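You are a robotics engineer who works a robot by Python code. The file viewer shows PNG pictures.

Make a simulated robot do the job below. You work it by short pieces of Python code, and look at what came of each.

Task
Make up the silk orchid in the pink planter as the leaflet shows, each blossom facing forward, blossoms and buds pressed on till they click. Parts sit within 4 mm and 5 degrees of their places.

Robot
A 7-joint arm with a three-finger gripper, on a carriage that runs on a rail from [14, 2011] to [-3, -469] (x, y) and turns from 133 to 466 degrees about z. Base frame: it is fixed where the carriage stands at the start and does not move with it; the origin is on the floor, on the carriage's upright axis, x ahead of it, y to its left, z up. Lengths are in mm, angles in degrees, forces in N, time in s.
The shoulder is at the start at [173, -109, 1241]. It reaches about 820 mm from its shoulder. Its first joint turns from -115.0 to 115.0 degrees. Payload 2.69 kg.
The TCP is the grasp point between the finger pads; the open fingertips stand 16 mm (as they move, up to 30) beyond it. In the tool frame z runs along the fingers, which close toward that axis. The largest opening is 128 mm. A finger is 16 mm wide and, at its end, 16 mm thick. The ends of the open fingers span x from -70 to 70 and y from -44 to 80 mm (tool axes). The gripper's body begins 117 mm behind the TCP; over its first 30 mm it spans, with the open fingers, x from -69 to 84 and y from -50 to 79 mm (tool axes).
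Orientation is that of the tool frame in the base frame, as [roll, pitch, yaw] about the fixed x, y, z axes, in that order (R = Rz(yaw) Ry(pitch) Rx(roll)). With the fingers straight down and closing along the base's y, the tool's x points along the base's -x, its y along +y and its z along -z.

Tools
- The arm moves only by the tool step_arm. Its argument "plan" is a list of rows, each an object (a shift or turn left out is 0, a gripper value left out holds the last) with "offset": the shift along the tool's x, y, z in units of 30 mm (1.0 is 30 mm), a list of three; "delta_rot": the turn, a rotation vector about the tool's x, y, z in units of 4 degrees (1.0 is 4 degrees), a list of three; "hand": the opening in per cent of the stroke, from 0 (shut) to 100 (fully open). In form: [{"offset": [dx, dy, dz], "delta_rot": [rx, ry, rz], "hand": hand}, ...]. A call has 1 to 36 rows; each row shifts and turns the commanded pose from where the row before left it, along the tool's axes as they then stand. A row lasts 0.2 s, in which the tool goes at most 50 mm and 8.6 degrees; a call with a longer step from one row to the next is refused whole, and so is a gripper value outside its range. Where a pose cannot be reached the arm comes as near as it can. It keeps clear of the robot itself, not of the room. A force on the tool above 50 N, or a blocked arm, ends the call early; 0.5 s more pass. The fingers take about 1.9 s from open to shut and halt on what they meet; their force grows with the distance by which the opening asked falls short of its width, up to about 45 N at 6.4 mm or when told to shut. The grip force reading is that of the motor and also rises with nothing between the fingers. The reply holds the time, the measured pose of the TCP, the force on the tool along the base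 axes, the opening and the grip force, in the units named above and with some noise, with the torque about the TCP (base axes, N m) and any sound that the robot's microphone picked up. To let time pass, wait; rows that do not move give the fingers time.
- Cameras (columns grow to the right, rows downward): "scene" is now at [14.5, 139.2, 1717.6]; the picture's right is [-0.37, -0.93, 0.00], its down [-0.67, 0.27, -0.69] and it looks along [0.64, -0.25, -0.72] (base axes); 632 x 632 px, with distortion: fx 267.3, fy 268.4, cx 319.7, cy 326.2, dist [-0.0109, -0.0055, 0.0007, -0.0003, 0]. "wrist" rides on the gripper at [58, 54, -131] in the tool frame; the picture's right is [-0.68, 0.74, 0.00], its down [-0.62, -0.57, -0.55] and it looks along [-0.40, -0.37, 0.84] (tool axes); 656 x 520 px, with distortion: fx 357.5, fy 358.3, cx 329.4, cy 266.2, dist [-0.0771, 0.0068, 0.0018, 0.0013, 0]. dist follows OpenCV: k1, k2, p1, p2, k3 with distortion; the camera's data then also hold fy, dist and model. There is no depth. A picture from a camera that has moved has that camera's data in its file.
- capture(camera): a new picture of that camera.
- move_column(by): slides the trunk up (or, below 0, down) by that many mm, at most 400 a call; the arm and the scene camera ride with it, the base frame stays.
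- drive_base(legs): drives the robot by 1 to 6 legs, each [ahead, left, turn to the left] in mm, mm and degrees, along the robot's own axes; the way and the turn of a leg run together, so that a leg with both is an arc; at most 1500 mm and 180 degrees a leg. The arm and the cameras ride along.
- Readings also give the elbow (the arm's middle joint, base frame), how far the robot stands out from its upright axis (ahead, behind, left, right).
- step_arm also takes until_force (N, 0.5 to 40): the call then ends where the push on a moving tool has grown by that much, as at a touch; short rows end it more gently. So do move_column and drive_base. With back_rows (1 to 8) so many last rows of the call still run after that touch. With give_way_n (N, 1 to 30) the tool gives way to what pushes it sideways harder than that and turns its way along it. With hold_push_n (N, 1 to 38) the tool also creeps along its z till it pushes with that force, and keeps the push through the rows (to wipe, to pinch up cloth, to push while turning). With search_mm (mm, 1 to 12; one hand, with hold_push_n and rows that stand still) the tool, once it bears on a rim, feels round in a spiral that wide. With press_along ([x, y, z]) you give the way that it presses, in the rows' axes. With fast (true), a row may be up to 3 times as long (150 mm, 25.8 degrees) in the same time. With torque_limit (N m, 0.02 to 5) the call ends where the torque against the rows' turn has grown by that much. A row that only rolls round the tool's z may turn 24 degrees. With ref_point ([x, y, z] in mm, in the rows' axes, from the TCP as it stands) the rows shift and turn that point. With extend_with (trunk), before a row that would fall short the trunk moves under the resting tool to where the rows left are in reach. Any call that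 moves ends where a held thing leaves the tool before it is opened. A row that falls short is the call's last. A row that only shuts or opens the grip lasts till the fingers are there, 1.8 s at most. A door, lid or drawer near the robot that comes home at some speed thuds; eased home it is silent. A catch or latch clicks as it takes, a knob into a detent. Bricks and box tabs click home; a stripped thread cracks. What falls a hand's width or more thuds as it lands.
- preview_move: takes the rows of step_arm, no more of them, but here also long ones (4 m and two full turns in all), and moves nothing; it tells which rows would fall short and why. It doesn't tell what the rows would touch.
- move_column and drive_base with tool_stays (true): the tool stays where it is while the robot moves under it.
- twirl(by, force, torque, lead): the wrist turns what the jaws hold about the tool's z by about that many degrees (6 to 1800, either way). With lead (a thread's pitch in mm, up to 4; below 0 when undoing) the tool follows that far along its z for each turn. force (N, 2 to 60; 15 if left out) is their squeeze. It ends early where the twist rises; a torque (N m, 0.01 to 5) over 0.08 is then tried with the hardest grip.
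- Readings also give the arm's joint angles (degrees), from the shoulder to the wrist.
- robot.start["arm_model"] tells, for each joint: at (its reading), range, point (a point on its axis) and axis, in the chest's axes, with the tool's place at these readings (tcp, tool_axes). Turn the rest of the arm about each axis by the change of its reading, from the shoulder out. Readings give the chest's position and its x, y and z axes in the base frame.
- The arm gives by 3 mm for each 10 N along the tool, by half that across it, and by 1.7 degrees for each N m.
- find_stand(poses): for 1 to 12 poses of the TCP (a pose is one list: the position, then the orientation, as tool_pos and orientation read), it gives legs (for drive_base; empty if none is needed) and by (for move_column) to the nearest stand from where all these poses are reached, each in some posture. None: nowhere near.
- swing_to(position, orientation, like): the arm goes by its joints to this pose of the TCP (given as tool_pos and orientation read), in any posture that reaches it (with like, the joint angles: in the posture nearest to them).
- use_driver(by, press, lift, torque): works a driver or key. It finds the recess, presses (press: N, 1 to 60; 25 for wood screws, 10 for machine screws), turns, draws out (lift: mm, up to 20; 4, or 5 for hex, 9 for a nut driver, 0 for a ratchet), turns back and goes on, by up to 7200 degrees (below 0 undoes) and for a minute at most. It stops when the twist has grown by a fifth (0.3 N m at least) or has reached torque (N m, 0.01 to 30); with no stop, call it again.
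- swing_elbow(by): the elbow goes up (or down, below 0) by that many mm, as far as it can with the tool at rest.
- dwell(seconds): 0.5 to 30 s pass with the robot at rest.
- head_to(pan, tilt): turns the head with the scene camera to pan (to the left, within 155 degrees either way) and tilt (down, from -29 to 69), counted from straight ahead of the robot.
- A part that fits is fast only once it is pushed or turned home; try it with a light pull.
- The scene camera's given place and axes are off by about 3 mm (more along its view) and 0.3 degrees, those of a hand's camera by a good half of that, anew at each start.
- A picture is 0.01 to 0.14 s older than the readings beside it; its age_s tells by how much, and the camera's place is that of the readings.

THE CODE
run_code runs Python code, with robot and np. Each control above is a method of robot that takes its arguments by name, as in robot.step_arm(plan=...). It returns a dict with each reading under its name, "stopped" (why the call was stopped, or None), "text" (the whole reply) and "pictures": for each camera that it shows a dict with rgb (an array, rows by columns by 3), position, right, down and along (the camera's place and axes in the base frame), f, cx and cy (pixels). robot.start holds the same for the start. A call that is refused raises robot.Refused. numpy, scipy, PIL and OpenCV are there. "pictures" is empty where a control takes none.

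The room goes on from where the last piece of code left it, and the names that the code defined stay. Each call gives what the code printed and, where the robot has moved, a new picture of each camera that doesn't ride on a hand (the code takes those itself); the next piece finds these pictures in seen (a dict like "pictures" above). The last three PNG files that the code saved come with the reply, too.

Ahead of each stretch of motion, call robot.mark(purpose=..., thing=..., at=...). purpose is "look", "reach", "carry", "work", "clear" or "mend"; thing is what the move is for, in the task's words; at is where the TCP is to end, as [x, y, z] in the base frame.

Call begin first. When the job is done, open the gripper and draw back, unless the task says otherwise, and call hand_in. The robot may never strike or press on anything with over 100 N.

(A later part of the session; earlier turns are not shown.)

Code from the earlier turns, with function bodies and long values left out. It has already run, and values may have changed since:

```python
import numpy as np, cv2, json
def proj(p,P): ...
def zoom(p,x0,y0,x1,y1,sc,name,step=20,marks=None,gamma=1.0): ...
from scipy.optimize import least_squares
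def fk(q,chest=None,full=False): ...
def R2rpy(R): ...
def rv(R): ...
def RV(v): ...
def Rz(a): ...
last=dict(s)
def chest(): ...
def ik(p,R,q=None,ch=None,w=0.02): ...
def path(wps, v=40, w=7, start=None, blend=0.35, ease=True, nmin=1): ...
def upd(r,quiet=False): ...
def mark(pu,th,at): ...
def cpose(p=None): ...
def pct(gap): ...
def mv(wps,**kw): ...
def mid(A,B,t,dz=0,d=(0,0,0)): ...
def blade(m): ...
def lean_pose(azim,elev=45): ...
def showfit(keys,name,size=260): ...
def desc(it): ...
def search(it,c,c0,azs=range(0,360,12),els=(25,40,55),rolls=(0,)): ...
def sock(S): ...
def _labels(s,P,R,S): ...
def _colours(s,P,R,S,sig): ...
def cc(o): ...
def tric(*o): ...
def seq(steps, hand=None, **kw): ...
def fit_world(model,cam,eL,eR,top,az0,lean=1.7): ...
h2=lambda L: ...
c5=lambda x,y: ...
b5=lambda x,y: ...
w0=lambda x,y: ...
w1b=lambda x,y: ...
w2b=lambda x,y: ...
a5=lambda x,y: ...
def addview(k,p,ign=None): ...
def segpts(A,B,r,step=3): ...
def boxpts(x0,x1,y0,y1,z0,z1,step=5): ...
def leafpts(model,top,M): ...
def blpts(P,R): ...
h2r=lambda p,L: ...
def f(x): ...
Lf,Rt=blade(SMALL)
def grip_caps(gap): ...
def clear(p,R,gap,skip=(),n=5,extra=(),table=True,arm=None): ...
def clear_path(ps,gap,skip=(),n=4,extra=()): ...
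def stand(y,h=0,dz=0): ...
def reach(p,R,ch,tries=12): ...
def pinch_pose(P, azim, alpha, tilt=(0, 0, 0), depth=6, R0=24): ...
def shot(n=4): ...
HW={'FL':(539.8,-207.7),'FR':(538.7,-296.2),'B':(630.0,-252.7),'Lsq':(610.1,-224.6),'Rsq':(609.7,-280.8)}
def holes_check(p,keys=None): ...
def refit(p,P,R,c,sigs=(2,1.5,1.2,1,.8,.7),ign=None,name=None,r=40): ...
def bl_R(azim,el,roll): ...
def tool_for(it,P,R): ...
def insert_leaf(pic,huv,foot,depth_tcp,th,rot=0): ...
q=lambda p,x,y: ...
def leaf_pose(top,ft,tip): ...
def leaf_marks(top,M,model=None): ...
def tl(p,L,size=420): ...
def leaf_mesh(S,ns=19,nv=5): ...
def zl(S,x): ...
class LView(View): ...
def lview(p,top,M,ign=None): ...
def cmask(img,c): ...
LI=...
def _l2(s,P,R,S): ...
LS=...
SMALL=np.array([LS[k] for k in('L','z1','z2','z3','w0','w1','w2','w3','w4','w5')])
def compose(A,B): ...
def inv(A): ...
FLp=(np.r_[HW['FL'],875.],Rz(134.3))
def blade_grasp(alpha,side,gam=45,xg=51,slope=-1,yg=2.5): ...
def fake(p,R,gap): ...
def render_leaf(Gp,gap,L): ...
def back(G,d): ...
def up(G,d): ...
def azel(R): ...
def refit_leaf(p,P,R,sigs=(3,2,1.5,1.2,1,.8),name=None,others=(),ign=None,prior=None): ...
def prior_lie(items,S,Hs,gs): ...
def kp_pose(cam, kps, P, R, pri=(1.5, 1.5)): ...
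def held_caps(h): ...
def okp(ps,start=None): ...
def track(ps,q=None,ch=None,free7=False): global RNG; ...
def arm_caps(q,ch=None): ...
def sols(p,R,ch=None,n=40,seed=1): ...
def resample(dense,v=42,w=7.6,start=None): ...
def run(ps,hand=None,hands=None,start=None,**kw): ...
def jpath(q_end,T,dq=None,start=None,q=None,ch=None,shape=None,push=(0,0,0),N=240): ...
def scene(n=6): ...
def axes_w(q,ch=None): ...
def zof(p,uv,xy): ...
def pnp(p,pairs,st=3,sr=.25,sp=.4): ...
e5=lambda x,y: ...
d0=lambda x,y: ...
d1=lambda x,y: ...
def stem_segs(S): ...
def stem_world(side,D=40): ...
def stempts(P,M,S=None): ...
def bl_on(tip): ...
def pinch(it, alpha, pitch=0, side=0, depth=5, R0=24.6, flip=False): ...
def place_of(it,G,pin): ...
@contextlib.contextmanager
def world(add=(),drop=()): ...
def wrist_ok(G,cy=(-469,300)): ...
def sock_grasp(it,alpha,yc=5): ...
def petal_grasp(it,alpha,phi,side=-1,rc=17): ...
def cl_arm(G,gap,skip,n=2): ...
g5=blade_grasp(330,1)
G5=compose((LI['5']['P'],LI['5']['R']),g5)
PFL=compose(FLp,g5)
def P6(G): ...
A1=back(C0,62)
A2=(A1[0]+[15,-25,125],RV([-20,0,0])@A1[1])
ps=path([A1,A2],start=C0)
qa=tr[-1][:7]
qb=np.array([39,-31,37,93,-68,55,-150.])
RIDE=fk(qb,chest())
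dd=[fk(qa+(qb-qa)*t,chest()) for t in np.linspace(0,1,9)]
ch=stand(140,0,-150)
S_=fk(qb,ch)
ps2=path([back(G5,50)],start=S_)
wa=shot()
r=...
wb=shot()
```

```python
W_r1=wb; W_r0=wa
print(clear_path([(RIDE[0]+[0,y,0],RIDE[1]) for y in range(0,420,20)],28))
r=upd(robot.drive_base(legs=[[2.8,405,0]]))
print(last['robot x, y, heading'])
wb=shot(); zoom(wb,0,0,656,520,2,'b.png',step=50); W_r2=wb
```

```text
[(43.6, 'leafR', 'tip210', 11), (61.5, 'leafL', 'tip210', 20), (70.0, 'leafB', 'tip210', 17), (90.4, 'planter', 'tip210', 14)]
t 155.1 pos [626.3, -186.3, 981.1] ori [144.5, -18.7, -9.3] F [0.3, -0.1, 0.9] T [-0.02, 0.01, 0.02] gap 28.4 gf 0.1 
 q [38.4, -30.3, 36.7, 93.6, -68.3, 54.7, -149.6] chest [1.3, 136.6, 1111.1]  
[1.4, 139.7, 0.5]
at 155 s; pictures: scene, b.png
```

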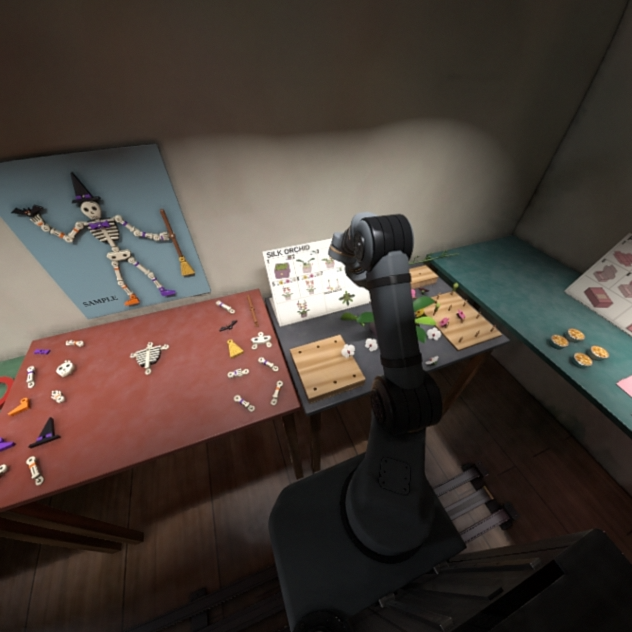

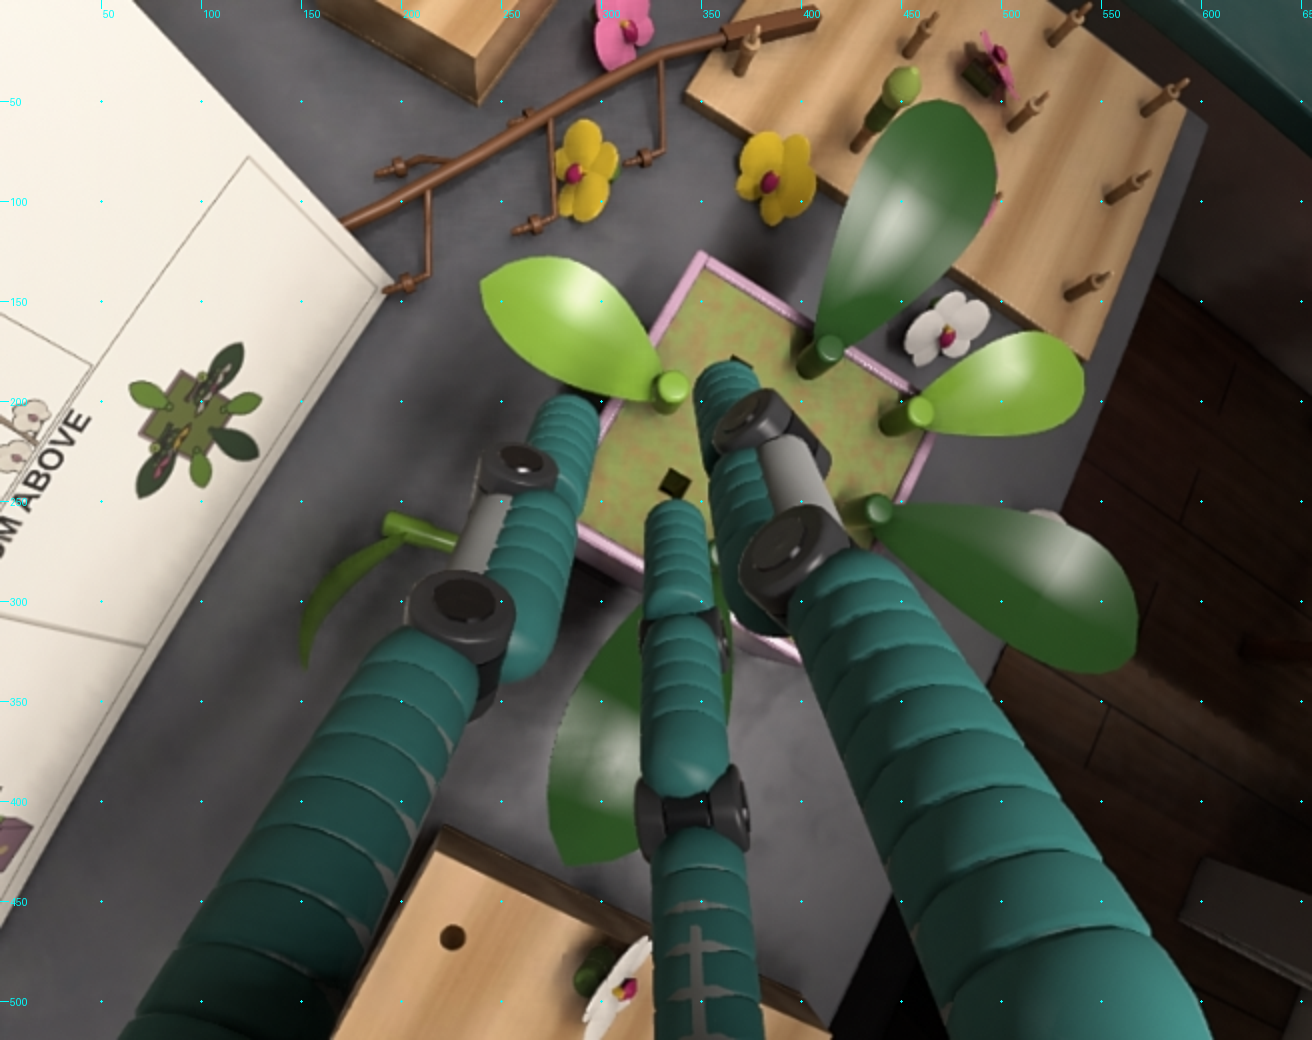

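```python
print(LI['5'], HW)
L5=LI['5']; 
P5,R5=(L5['P'],L5['R']) if isinstance(L5,dict) else L5[:2]
pts=leafpts(LS,P5,R5) if False else None
```

```text
{'P': array([ 716.58, -156.58,  769.3 ]), 'R': array([[-0.19,  0.07,  0.98],
       [ 0.93, -0.3 ,  0.21],
       [ 0.31,  0.95, -0.01]]), 'views': [<LView object at 0x7f5dce9bff00>, <LView object at 0x7f5dce374050>, <LView object at 0x7f5dce61e150>]} {'FL': (539.8, -207.4), 'FR': (538.7, -296.2), 'B': (630.0, -252.7), 'Lsq': (610.1, -224.4), 'Rsq': (609.5, -280.6)}
at 155 s; pictures: none, as the robot has not moved
```

```python
holes_check(wb,['Lsq'])
Lf,Rt_=blade(LS); pts=np.r_[Lf[::6],Rt_[::6],[[0,0,0],[0,0,-30],[0,0,-60]]]@R5.T+P5
zoom(wb,120,220,300,360,6,'a.png',marks=proj(wb,pts))
ps=path([mid(cpose(),back(G5,50),.6,dz=25),back(G5,50)],start=cpose(),v=36); print(clear_path(ps,30),okp(ps,cpose()),np.round(track(ps)[-1]))
```

```text
Lsq [-0.07  5.87] 210
Traceback (most recent call last):
  File "code108", line 2, in <module>
    Lf,Rt_=blade(LS); pts=np.r_[Lf[::6],Rt_[::6],[[0,0,0],[0,0,-30],[0,0,-60]]]@R5.T+P5
           ~~~~~^^^^
  File "code30", line 18, in blade
    x=3.5+m[0]*ss; z=-11+m[1]*ss+m[2]*ss**2+m[3]*ss**3; w=CubicSpline(SK,np.r_[m[4:10],0])(ss)
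          ~^^^
KeyError: 0
at 155 s; pictures: none, as the robot has not moved
```

```python
Lf,Rt_=blade(SMALL); LP=np.r_[Lf[::6],Rt_[::6],[[0,0,0],[0,0,-30],[0,0,-60]]]
pts=LP@R5.T+P5
zoom(wb,120,220,300,360,6,'a.png',marks=proj(wb,pts))
PEGS=[(x,y,808.5) for x in(440,520,600,680) for y in(-472.5,-552.5,-632.5)]
PC=[np.array([583.7,-252,852.])+Rz(-.7)@[a*65,b*65,0] for a in(1,-1) for b in(1,-1)]
zoom(wb,260,0,656,340,3,'b.png',marks=proj(wb,np.r_[PEGS,PC,[[*HW['Lsq'],850.3]]]))
ps=path([mid(cpose(),back(G5,50),.6,dz=25),back(G5,50)],start=cpose(),v=36); print(clear_path(ps,30),okp(ps,cpose()),np.round(track(ps)[-1]))
```

```text
[(21.0, 'leaf5', 'tip210', 6), (31.2, 'leafL', 'tip210', 1), (51.7, 'table', 'tip210', 6), (63.4, 'leafboard', 'k1_210', 6)] (True, 'every row is in reach') [  26.  -22.   62.   67.  -50.   58. -159.    0.]
at 155 s; pictures: scene, a.png, b.png
```

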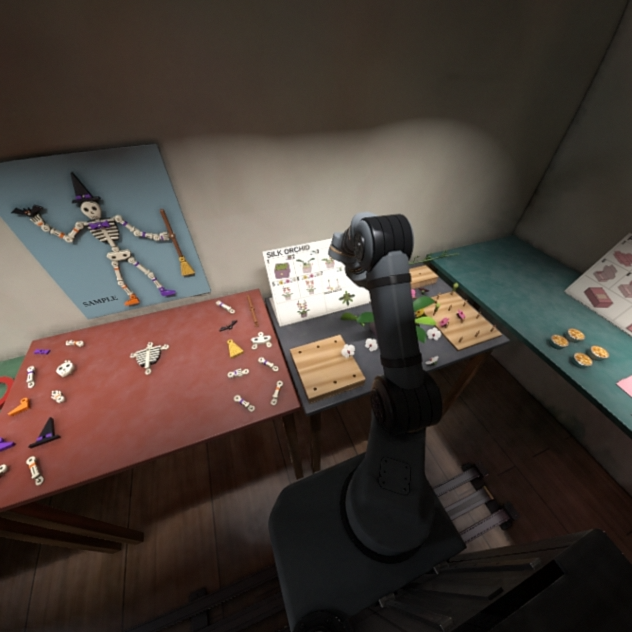

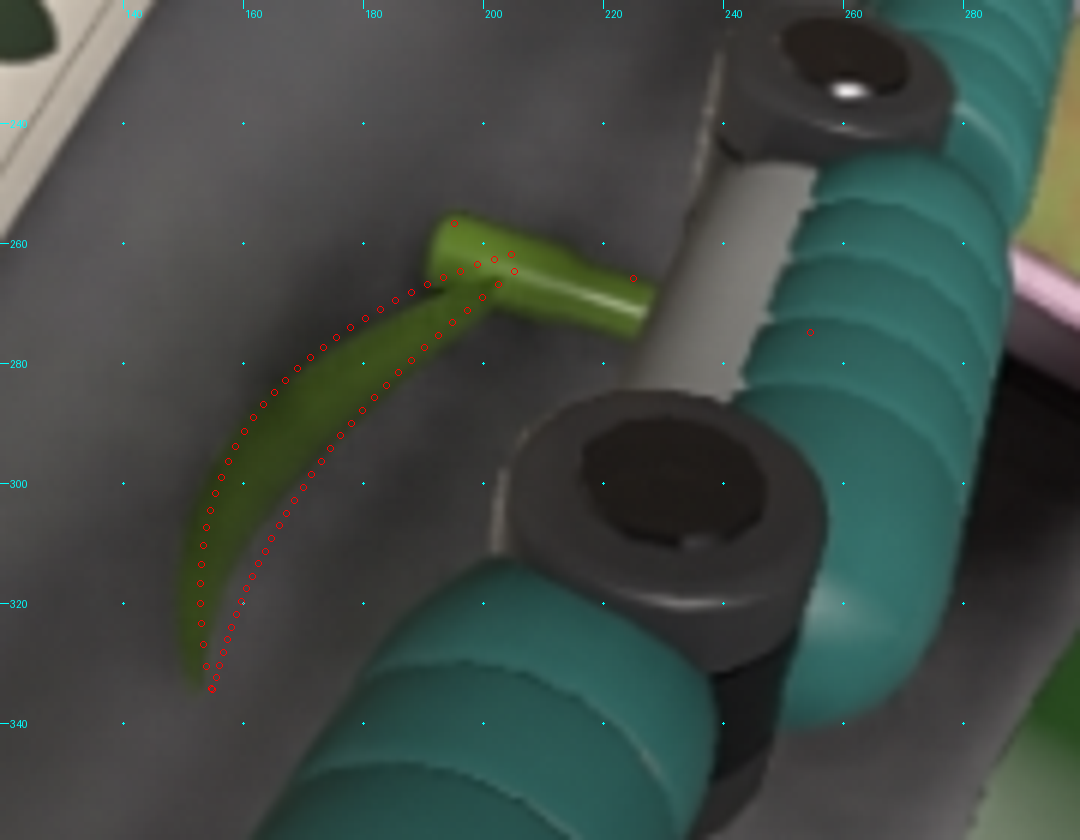

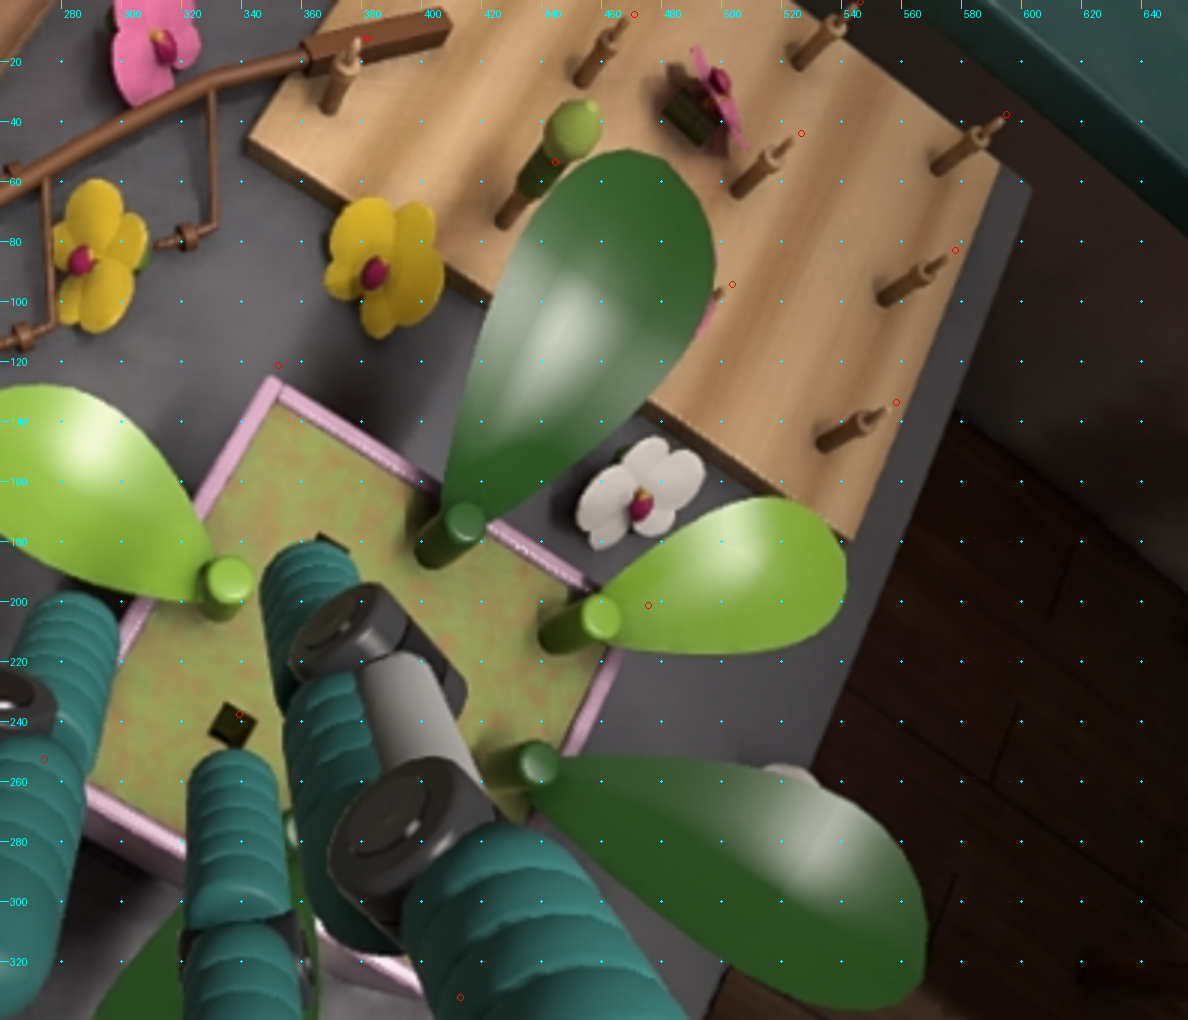

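```python
OFF=np.array([1.,2.5,0]); T=(back(G5,50)[0]+OFF,G5[1])
mark('reach','small leaf',G5[0]+OFF)
r=mv([mid(cpose(),T,.6,dz=25),T],v=36,hand=pct(30))
wb=shot(); zoom(wb,170,100,480,360,4,'a.png',marks=proj(wb,pts+OFF))
```

```text
t 157.3 pos [705.3, -76.4, 849.3] ori [156.2, -13.2, -14.4] F [1.1, 0.7, -0.4] T [0.01, 0.02, 0.01] gap 30.4 gf 0.1 
 q [24.6, -21.3, 61.6, 67.1, -50.7, 57.5, -158.1] chest [1.4, 136.8, 1111.1]  
  >> joints allow a turn about the tool's z of: [360.0, -10.0]
 err [-1.  -1.8 -1.8] [-0.02 -0.08 -0.  ]
 cam-err [-0.55 -1.69 -0.51] [-0.07  0.04  0.03]
at 157 s; pictures: scene, a.png
```

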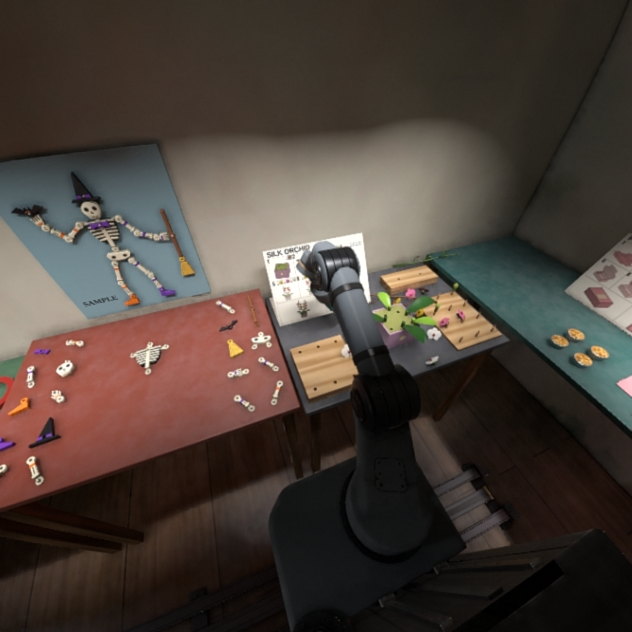

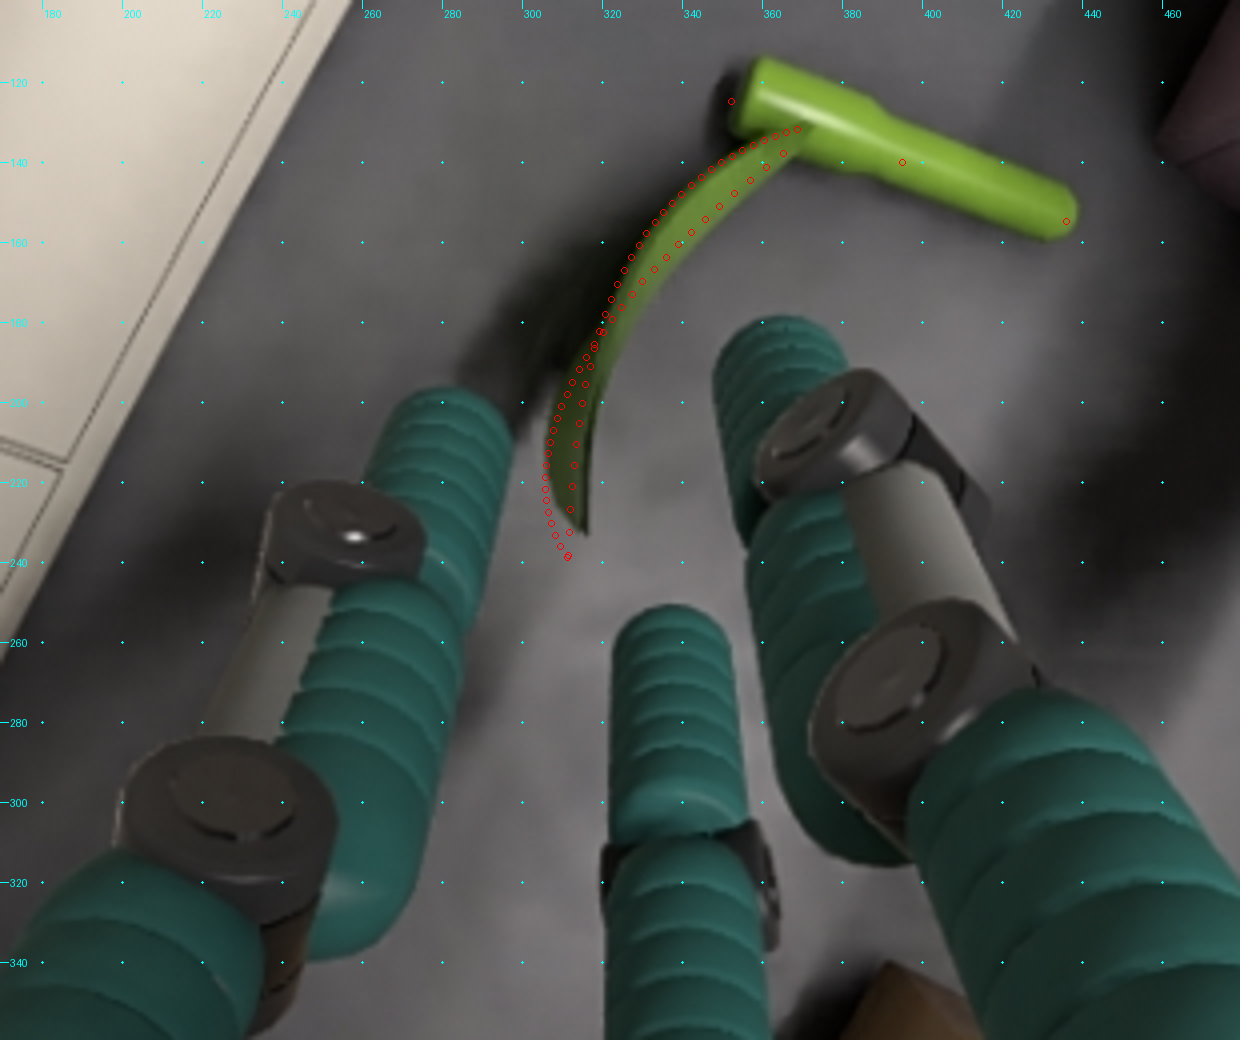

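```python
tipL=Lf[-1]; print(tipL)
P5n,R5n=kp_pose(wb,[((0,0,0),(355.5,122.5)),((0,0,-60),(437,153.5)),(tipL,(315.5,232.8))],P5+OFF,R5)
Gn=compose((P5n,R5n),g5); print(Gn[0],Gn[0]-G5[0],rv(Gn[1]@G5[1].T),clear(*Gn,30,skip=('leaf5',),n=2))
Gn=(Gn[0],G5[1])
r=mv([back(Gn,30),Gn],v=10,until_force=4)
wb=shot(); zoom(wb,170,100,520,360,3.5,'a.png',marks=proj(wb,LP@R5n.T+P5n))
```

```text
[81.41 -0.    6.61]
change [-0.99 -3.16 -1.79  2.58 -0.57 -0.85] res 0.3592686573393564
[ 710.81 -101.53  807.24] [ 0.47 -2.3   0.69] [ 2.58 -0.57 -0.85] [(7.9, 'table', 'tip210'), (39.5, 'leaflet', 'tip330')]
t 159.8 pos [711.3, -103.7, 808.4] ori [156.3, -13.1, -14.4] F [-0.3, -0.7, -0.3] T [0.02, 0.02, -0.01] gap 30.4 gf 0.1 
 q [24.6, -18.0, 69.2, 60.9, -50.7, 54.4, -158.8] chest [1.5, 136.7, 1111.1]  
  >> joints allow a turn about the tool's z of: [350.0, -10.0]
 err [ 0.49 -2.17  1.16] [ 0.1  -0.    0.02]
 cam-err [ 1.76 -0.99 -0.08] [-0.02 -0.04 -0.04]
at 160 s; pictures: scene, a.png
```

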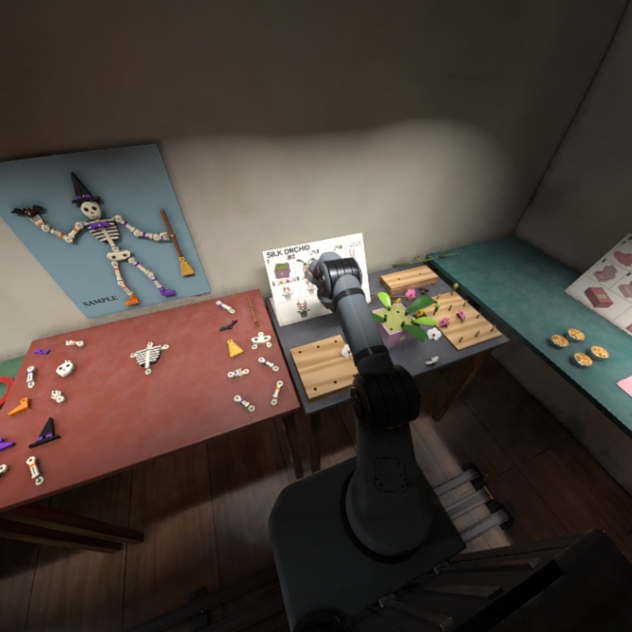

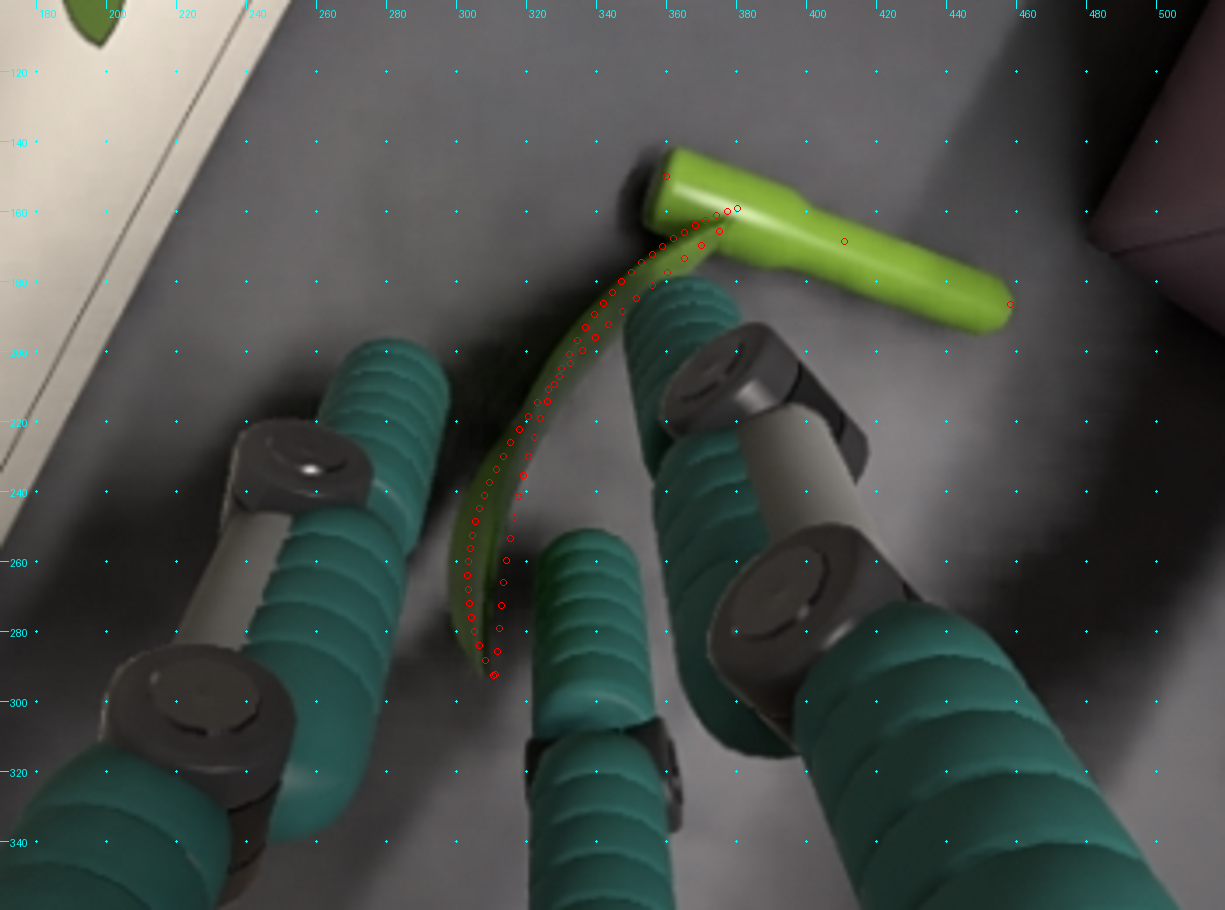

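```python
seq([{'g':4}])
mark('carry','small leaf',PFL[0])
C=cpose()
r=mv([(C[0]+[0,6,25],C[1]),(C[0]+[-5,25,85],C[1])],v=22)
wb=shot(); zoom(wb,200,100,520,360,4,'a.png'); print(inv(g5)[0])
```

```text
t 160.9 pos [711.9, -103.5, 807.8] ori [156.0, -13.2, -14.3] F [-0.6, -0.3, 1.4] T [-0.12, 0.03, -0.02] gap 12.8 gf 36.0 
 q [24.6, -18.1, 69.2, 60.9, -51.0, 54.6, -158.6] chest [1.2, 136.8, 1111.1]  
  >> mean force: [-0.2, -0.16, 0.55]
  >> joints allow a turn about the tool's z of: [350.0, -10.0]
t 162.6 pos [706.3, -78.7, 893.0] ori [156.1, -13.2, -14.4] F [0.2, -1.0, 0.3] T [-0.03, -0.01, -0.02] gap 12.7 gf 35.3 
 q [23.3, -19.2, 56.4, 67.1, -49.8, 62.2, -163.9] chest [1.4, 136.8, 1111.1]  
  >> joints allow a turn about the tool's z of: [340.0, 0.0]
 err [ 0.07 -0.75 -0.13] [ 0.11 -0.18  0.05]
 cam-err [-0.55 -0.12 -0.5 ] [ 0.16 -0.02  0.1 ]
[11.31 32.92 59.2 ]
at 163 s; pictures: scene, a.png
```

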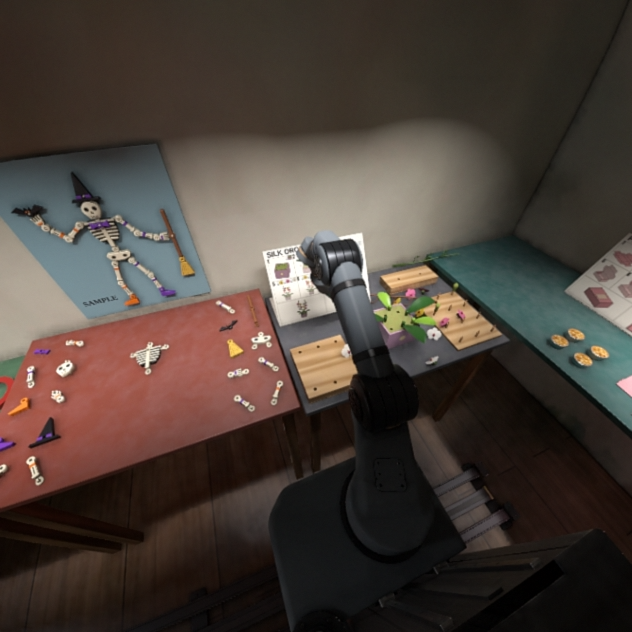

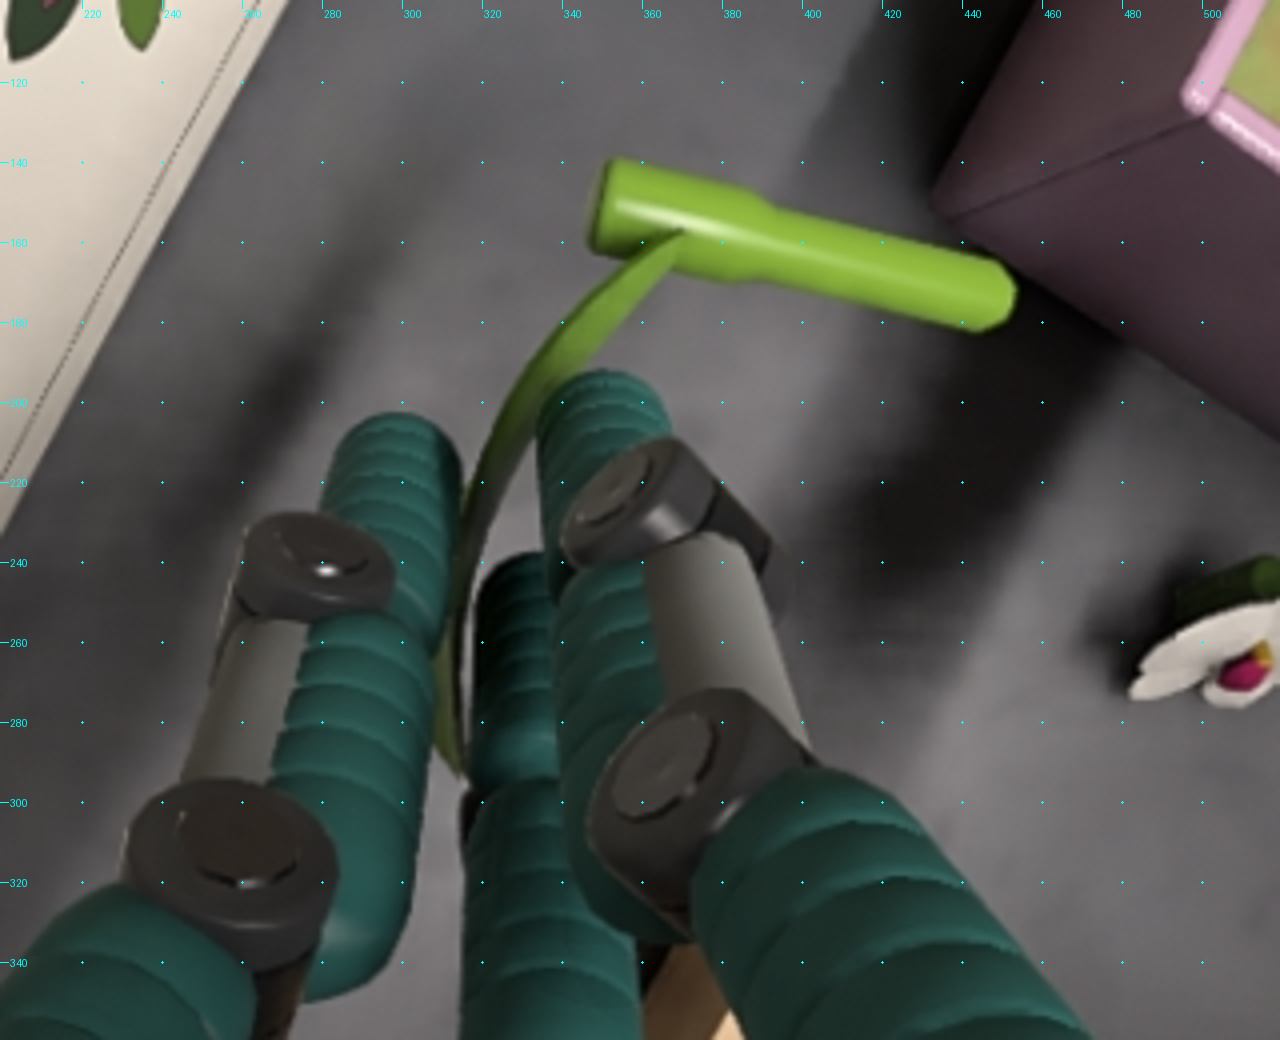

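```python
zoom(wb,335,125,470,195,9,'a.png',step=10)
Tt=wb['tool']; h0=inv(g5)
kps=[((0,0,0),(349.3,150.5)),((0,0,-60),(453,173.5)),(tipL,(315,293.8))]
X=np.array([k[0] for k in kps],float);U=np.array([k[1] for k in kps],float); c0=np.array([0,0,21.5])
def hp(x): Rr=RV(x[3:]); return c0+Rr@(h0[0]-c0)+x[:3],Rr@h0[1]
def ff(x):
    P,R=compose(Tt,hp(x)); return np.r_[((proj(wb,X@R.T+P)-U)/.4).ravel(),x[:2]/3,x[2]/1.5,x[3:5]/2.,x[5]/10]
rr=least_squares(ff,np.zeros(6)); print(rr.x,rr.fun[:6]*.4); H5=hp(rr.x)
P,R=compose(Tt,H5)
circ=lambda z,rad:[(rad*np.cos(a),rad*np.sin(a),z) for a in np.linspace(0,6.28,16)]
zoom(wb,290,125,470,305,6,'b.png',marks=proj(wb,np.r_[LP,circ(0,7),circ(-57,5.5)]@R.T+P))
```

```text
[-2.19 -2.81  1.24  4.6  -2.49 -6.35] [ 0.14 -0.14 -0.06 -0.04 -0.06  0.15]
at 163 s; pictures: a.png, b.png
```

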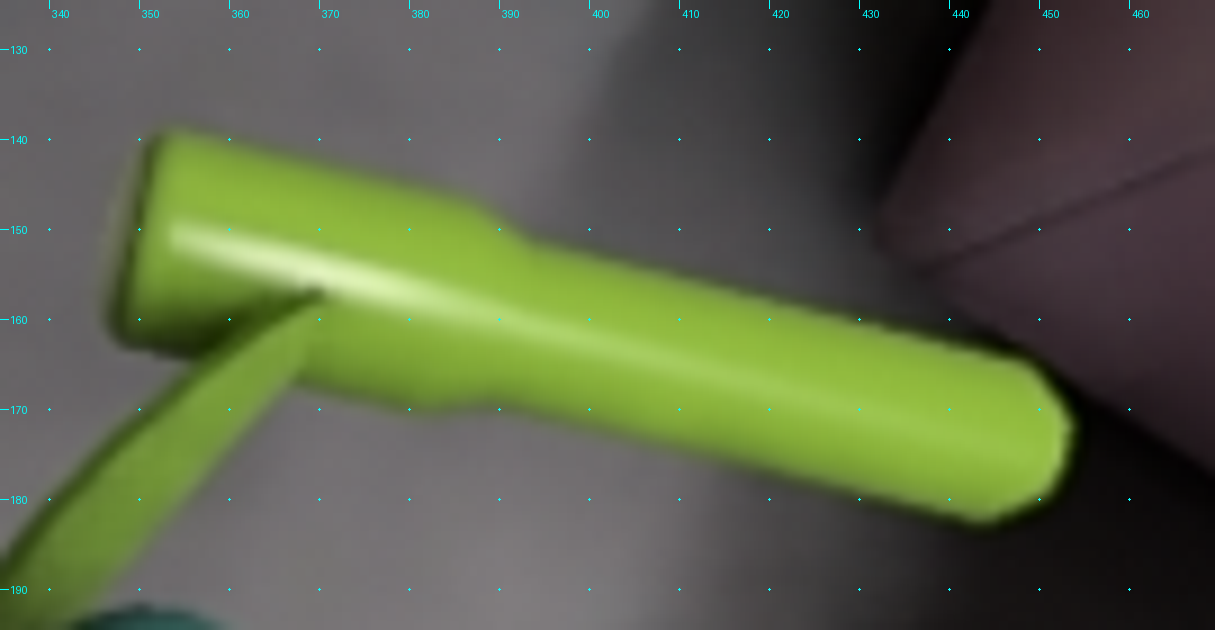

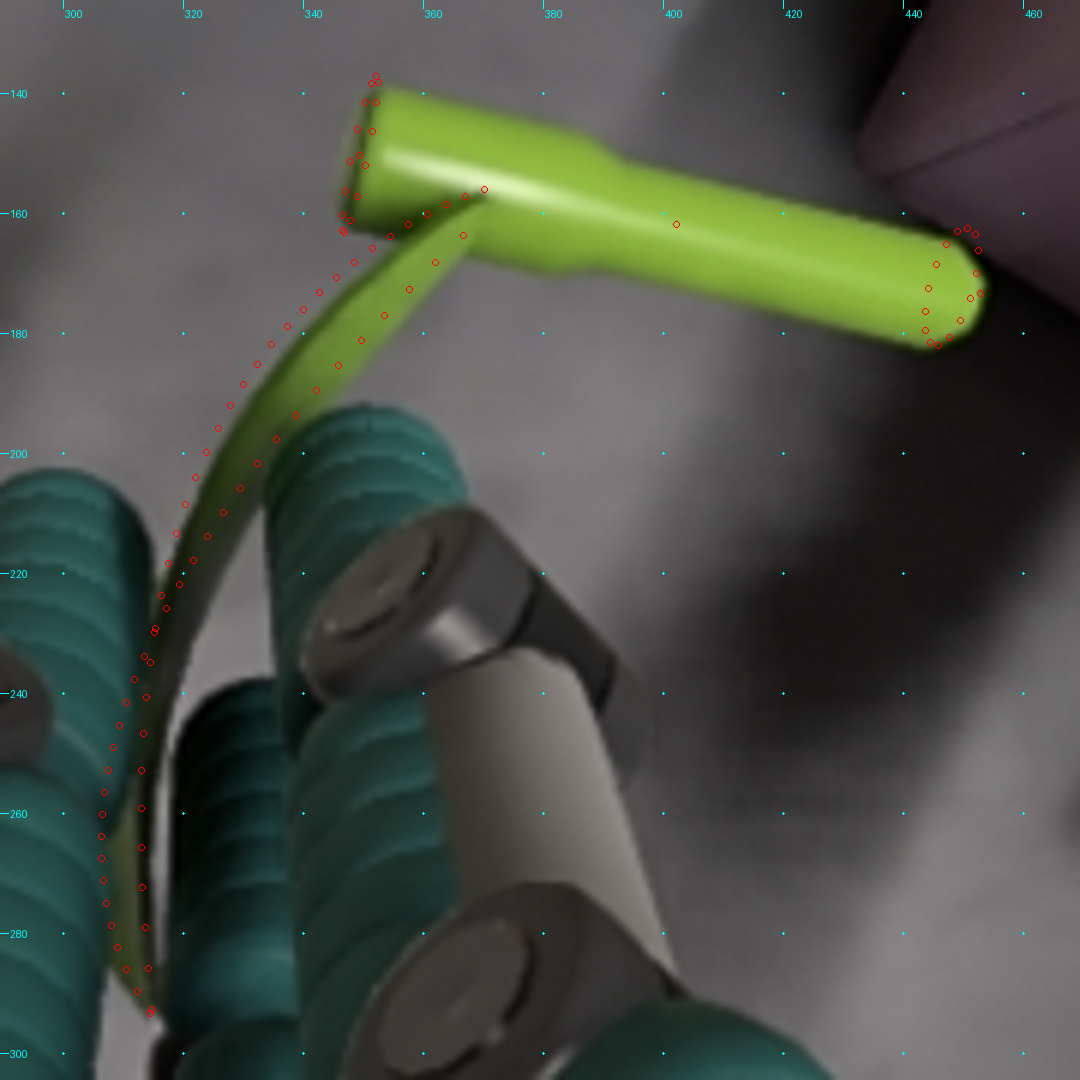

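```python
print(FLp)
PT=compose(FLp,inv(H5)); HV=up(PT,47); print(PT[0],PT[1][:,2],PT[0]-280*PT[1][:,2])
print(clear(*PT,13,n=4,skip=('leaf5',)),clear(*back(PT,60),28,n=3,skip=('leaf5',)))
S=sols(*HV,n=30); S=S[S[:,5]>0]; qn=np.array(last['joint angles']); S=S[np.argsort(np.abs(S-qn).max(1))]; print(np.round(S[:5]))
hc=held_caps(H5)
for qe in[ik(*HV,[36,45,82,120,55,115,-35])[0],ik(*HV,[15,70,80,110,55,112,-20])[0]]:
  for push in[(0,0,0),(0,0,40),(0,0,70)]:
    ps=resample(jpath(qe,HV,push=push)); print(np.round(qe),push,len(ps),clear_path(ps,13,skip=('leaf5',),extra=hc,n=3),okp(ps,cpose())[1][:200]); print(np.round([p_[0] for p_ in ps[::3]]).astype(int).tolist())
```

```text
(array([ 539.8, -207.7,  875. ]), array([[-0.7 , -0.72,  0.  ],
       [ 0.72, -0.7 ,  0.  ],
       [ 0.  ,  0.  ,  1.  ]]))
[ 479.46 -174.2   880.79] [ 0.99 -0.1   0.01] [ 200.96 -145.36  879.14]
[(18.4, 'planter', 'tip90'), (28.7, 'leafF', 'k1_90'), (50.3, 'leafL', 'tip210'), (76.9, 'w2', 'tip210')] [(41.4, 'leafF', 'tip90'), (71.1, 'planter', 'tip90'), (84.4, 'table', 'k2_90')]
[[ 51.  26.  80. 140.  59. 129. -49.]
 [ 44.  38.  79. 138.  59. 123. -43.]
 [ 20.  72.  74. 128.  57. 112. -23.]
 [ 11.  82.  73. 123.  56. 111. -17.]
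 [ 10.  84.  73. 122.  56. 111. -16.]]
Traceback (most recent call last):
  File "code114", line 8, in <module>
    ps=resample(jpath(qe,HV,push=push)); print(np.round(qe),push,len(ps),clear_path(ps,13,skip=('leaf5',),extra=hc,n=3),okp(ps,cpose())[1][:200]); print(np.round([p_[0] for p_ in ps[::3]]).astype(int).tolist())
                                                                                                                        ~~~^^^^^^^^^^^^
  File "code78", line 3, in okp
    r=robot.preview_move(plan=rows_from(ps,start=start)); return 'every row' in r['text'],r['text']
Refused: the rows must be a list of 1 to 36 entries
at 163 s; pictures: none, as the robot has not moved
```

```python
print(rv(HV[1]@cpose()[1].T),np.linalg.norm(rv(HV[1]@cpose()[1].T)))
def jrep(ps,gap,skip=(),extra=(),every=3):
    print(len(ps),clear_path(ps,gap,skip=skip,extra=extra,n=3)); print('  ',np.round([p_[0] for p_ in ps[::every]]).astype(int).tolist())
    tr=track(ps); print('  track end',np.round(tr[-1]),'maxerr',tr[:,7].max().round(1),'max dq',np.abs(np.diff(tr[:,:7],axis=0)).max(0).round())
    if len(ps)<=36: print('  ',okp(ps,cpose())[1][:300])
for qe in[ik(*HV,[44,38,79,138,59,123,-43])[0],ik(*HV,[20,72,74,128,57,112,-23])[0]]:
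    ps=resample(jpath(qe,HV),w=8.2); jrep(ps,13,('leaf5',),hc)
for dz,dd_ in[(60,(0,0,0)),(80,(0,40,0))]:
    ps=path([mid(cpose(),HV,.5,dz=dz,d=dd_),HV],start=cpose(),blend=.5); jrep(ps,13,('leaf5',),hc)
```

```text
[ 30.87 -87.74   2.49] 93.04384479047685
42 [(-13.8, 'leafboard', 'blade', 12), (-12.7, 'leafL', 'prox330', 7), (-10.1, 'table', 'stalk', 8)]
   [[692, -82, 884], [608, -92, 840], [531, -82, 814], [466, -57, 803], [419, -21, 807], [392, 16, 822], [384, 49, 846], [395, 71, 874], [418, 77, 902], [448, 64, 927], [478, 32, 945], [499, -18, 953], [505, -78, 951], [493, -143, 938]]
  track end [ 51.  26.  80. 140.  59. 129. -49.   0.] maxerr 0.0 max dq [1. 1. 1. 2. 3. 2. 3.]
43 [(-14.6, 'leafboard', 'blade', 18), (-13.3, 'leafL', 'prox330', 9), (-10.1, 'table', 'stalk', 10)]
   [[694, -82, 885], [622, -97, 847], [555, -93, 821], [498, -74, 807], [456, -46, 804], [429, -15, 810], [419, 15, 824], [424, 38, 843], [440, 48, 865], [462, 43, 887], [486, 21, 907], [503, -17, 922], [510, -68, 931], [501, -125, 933], [479, -174, 928]]
  track end [ 47.  33.  79. 139.  59. 125. -45.   0.] maxerr 0.0 max dq [1. 2. 1. 2. 3. 4. 4.]
15 [(-6.1, 'leafL', 'stalk', 6), (8.3, 'planter', 'stalk', 14), (24.4, 'leafF', 'k1_90', 14)]
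   [[698, -82, 898], [649, -102, 931], [601, -123, 954], [552, -143, 954], [504, -164, 937]]
  track end [ 112. -120.   60.  126. -164.   99.    6.  110.] maxerr 110.4 max dq [23. 22.  7. 14. 43. 16. 40.]
   every row is in reach
15 [(-5.4, 'leafL', 'stalk', 6), (8.3, 'planter', 'stalk', 14), (24.4, 'leafF', 'k1_90', 14)]
   [[698, -79, 900], [649, -82, 941], [601, -93, 969], [552, -118, 966], [504, -155, 941]]
  track end [ 112. -120.   60.  126. -164.   99.    6.  110.] maxerr 110.4 max dq [25. 22.  8. 14. 59. 16. 55.]
   every row is in reach
at 163 s; pictures: scene
```

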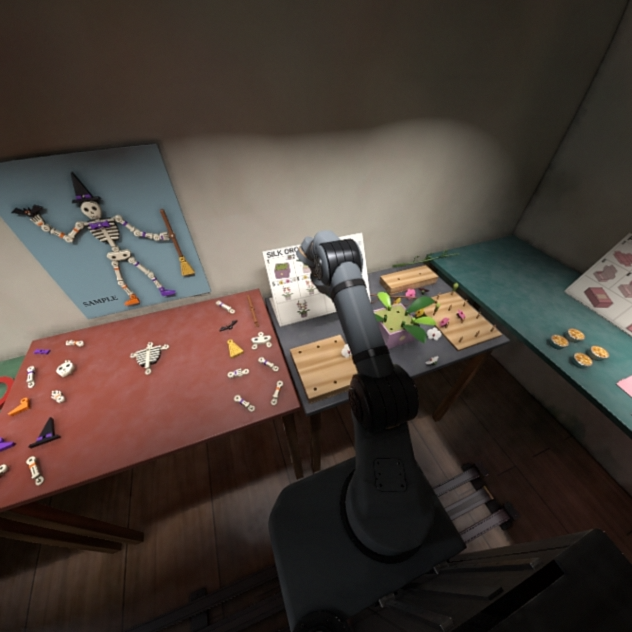

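```python
S=sols(*HV,n=40); S=S[S[:,5]<0]; print(np.round(S))
for q0_ in([20,70,75,125,-55,-110,-133],[45,35,80,138,-45,-118,-150]):
    qe,e=ik(*HV,q0_); print(np.round(qe),e)
    for push in[(0,0,0),(0,0,60)]:
        ps=resample(jpath(qe,HV,push=push),w=8.); jrep(ps,13,('leaf5',),hc)
```

```text
[[ -50.  135.   79.   80.  -46. -104.  -91.]
 [ -42.  129.   78.   85.  -47. -106.  -94.]
 [ -39.  127.   77.   88.  -48. -107.  -95.]
 [ -32.  121.   76.   93.  -48. -108.  -99.]
 [ -28.  118.   75.   96.  -49. -109. -101.]
 [ -27.  117.   75.   97.  -49. -109. -101.]
 [ -26.  117.   75.   97.  -49. -109. -101.]
 [ -14.  107.   74.  106.  -51. -110. -108.]
 [  -7.  100.   73.  111.  -52. -110. -113.]
 [  -0.   94.   73.  116.  -52. -110. -117.]
 [   3.   91.   73.  118.  -52. -111. -119.]
 [  99.  -60.   76.  133.   28. -152.  -97.]
 [ 105.  -68.   75.  130.   25. -145.  -99.]
 [ 112.  -77.   74.  126.   22. -137. -102.]
 [ 112.  -77.   74.  126.   22. -137. -102.]]
[  20.   72.   74.  128.  -50. -112. -130.] 0.001460491285543817
16 [(-90.4, 'table', 'stalk', 7), (-40.7, 'leafF', 'wrist', 7), (-16.0, 'leafL', 'palm', 5)]
   [[707, -97, 884], [688, -199, 818], [617, -240, 755], [562, -213, 773], [521, -186, 845], [479, -174, 928]]
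  track end [ 112.  -77.   74.  126.   22. -137. -102.    0.] maxerr 0.0 max dq [19. 18.  4.  7. 12. 19.  9.]
   every row is in reach
16 [(-31.6, 'table', 'stalk', 7), (-17.8, 'leafL', 'blade', 10), (-16.7, 'leafF', 'prox90', 7)]
   [[707, -97, 897], [684, -206, 859], [611, -239, 814], [560, -212, 829], [520, -186, 882], [479, -174, 928]]
  track end [ 104.  -68.   75.  130.   25. -146.  -99.    0.] maxerr 2.0 max dq [20. 20.  4. 11. 22. 19. 28.]
   would fall short: row 6 (row 6: joint 7 at its end (1 is at the shoulder); short by 5.0 mm and 1.0 degrees; another posture of the arm reaches the last pose; with extend_with the robot looks for a place from which the rows are in reach)
[  43.   40.   78.  138.  -37. -122. -138.] 0.003848118059739346
16 [(-114.4, 'table', 'stalk', 7), (-35.2, 'leafL', 'wrist', 5), (-25.7, 'leafF', 'camera', 11)]
   [[706, -95, 881], [679, -182, 796], [609, -202, 732], [559, -178, 758], [520, -167, 839], [479, -174, 928]]
  track end [  73.  -17.   80.  141.    9. -156. -111.    0.] maxerr 0.0 max dq [10. 10.  2.  6.  8. 20.  8.]
   every row is in reach
16 [(-54.6, 'table', 'stalk', 7), (-15.9, 'leafF', 'palm', 8), (-14.1, 'planter', 'blade', 6)]
   [[705, -97, 894], [671, -191, 833], [602, -200, 791], [556, -176, 815], [519, -167, 877], [479, -174, 928]]
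  track end [  61.    6.   81.  141.  -13. -141. -128.    0.] maxerr 1.9 max dq [15. 15.  5. 12. 33. 20. 38.]
   would fall short: row 5, 6, 7, 8 (row 5: joint 7 at its end (1 is at the shoulder); short by 6.0 mm and 1.0 degrees; another posture of the arm reaches the last pose; with extend_with the robot looks for a place from which the rows are in reach)
at 163 s; pictures: scene
```

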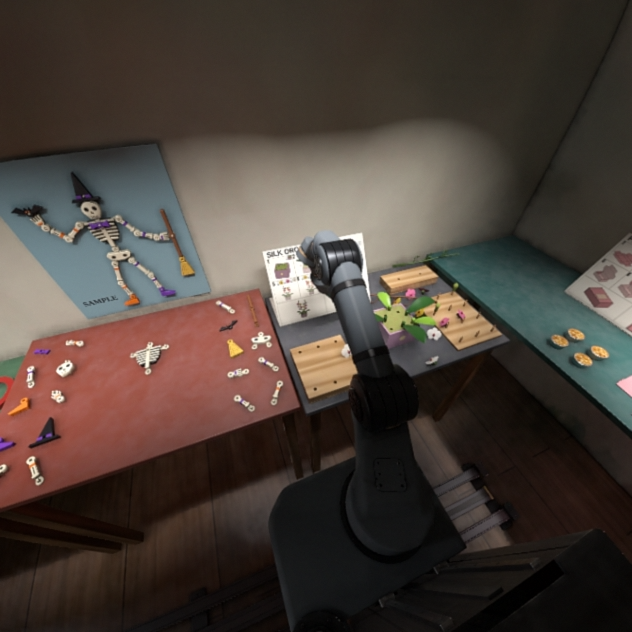

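```python
C=cpose(); cands={}
for nm,wp in dict(a=[mid(C,HV,.35,dz=95),mid(C,HV,.75,dz=70),HV],b=[mid(C,HV,.35,dz=90,d=(0,25,0)),mid(C,HV,.75,dz=60,d=(-10,25,0)),HV],c=[mid(C,HV,.3,dz=70,d=(-30,50,0)),mid(C,HV,.7,dz=45,d=(-50,50,0)),HV]).items():
    ps=path(wp,start=C,blend=.5); cands[nm]=ps; print(nm); jrep(ps,13,('leaf5',),hc)
    print('   +',okp(ps+[up(PT,25),PT,back(PT,30),back(PT,60),up(back(PT,60),40)],C)[1][:250])
```

```text
a
15 [(8.3, 'planter', 'stalk', 14), (15.5, 'leafL', 'stalk', 3), (24.4, 'leafF', 'k1_90', 14)]
   [[698, -82, 904], [649, -102, 967], [601, -123, 995], [552, -143, 990], [504, -164, 954]]
  track end [ 112. -120.   60.  126. -164.   99.    6.  110.] maxerr 110.4 max dq [28. 26. 10. 13. 73. 18. 71.]
   every row is in reach
   + every row is in reach
b
15 [(7.5, 'leafL', 'stalk', 10), (8.3, 'planter', 'stalk', 14), (24.4, 'leafF', 'k1_90', 14)]
   [[698, -79, 903], [649, -85, 963], [598, -98, 989], [544, -119, 981], [499, -153, 950]]
  track end [ 112. -120.   60.  126. -164.   99.    6.  110.] maxerr 110.4 max dq [28. 25.  9. 14. 61. 16. 58.]
   every row is in reach
   + every row is in reach
c
15 [(-5.9, 'leafL', 'stalk', 4), (8.3, 'planter', 'stalk', 14), (24.4, 'leafF', 'k1_90', 14)]
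   [[694, -76, 902], [625, -63, 955], [562, -73, 969], [509, -98, 960], [486, -146, 940]]
  track end [ 112. -120.   60.  126. -164.   99.    6.  110.] maxerr 110.4 max dq [24. 22. 10. 16. 38. 12. 33.]
   every row is in reach
   + every row is in reach
at 163 s; pictures: scene
```

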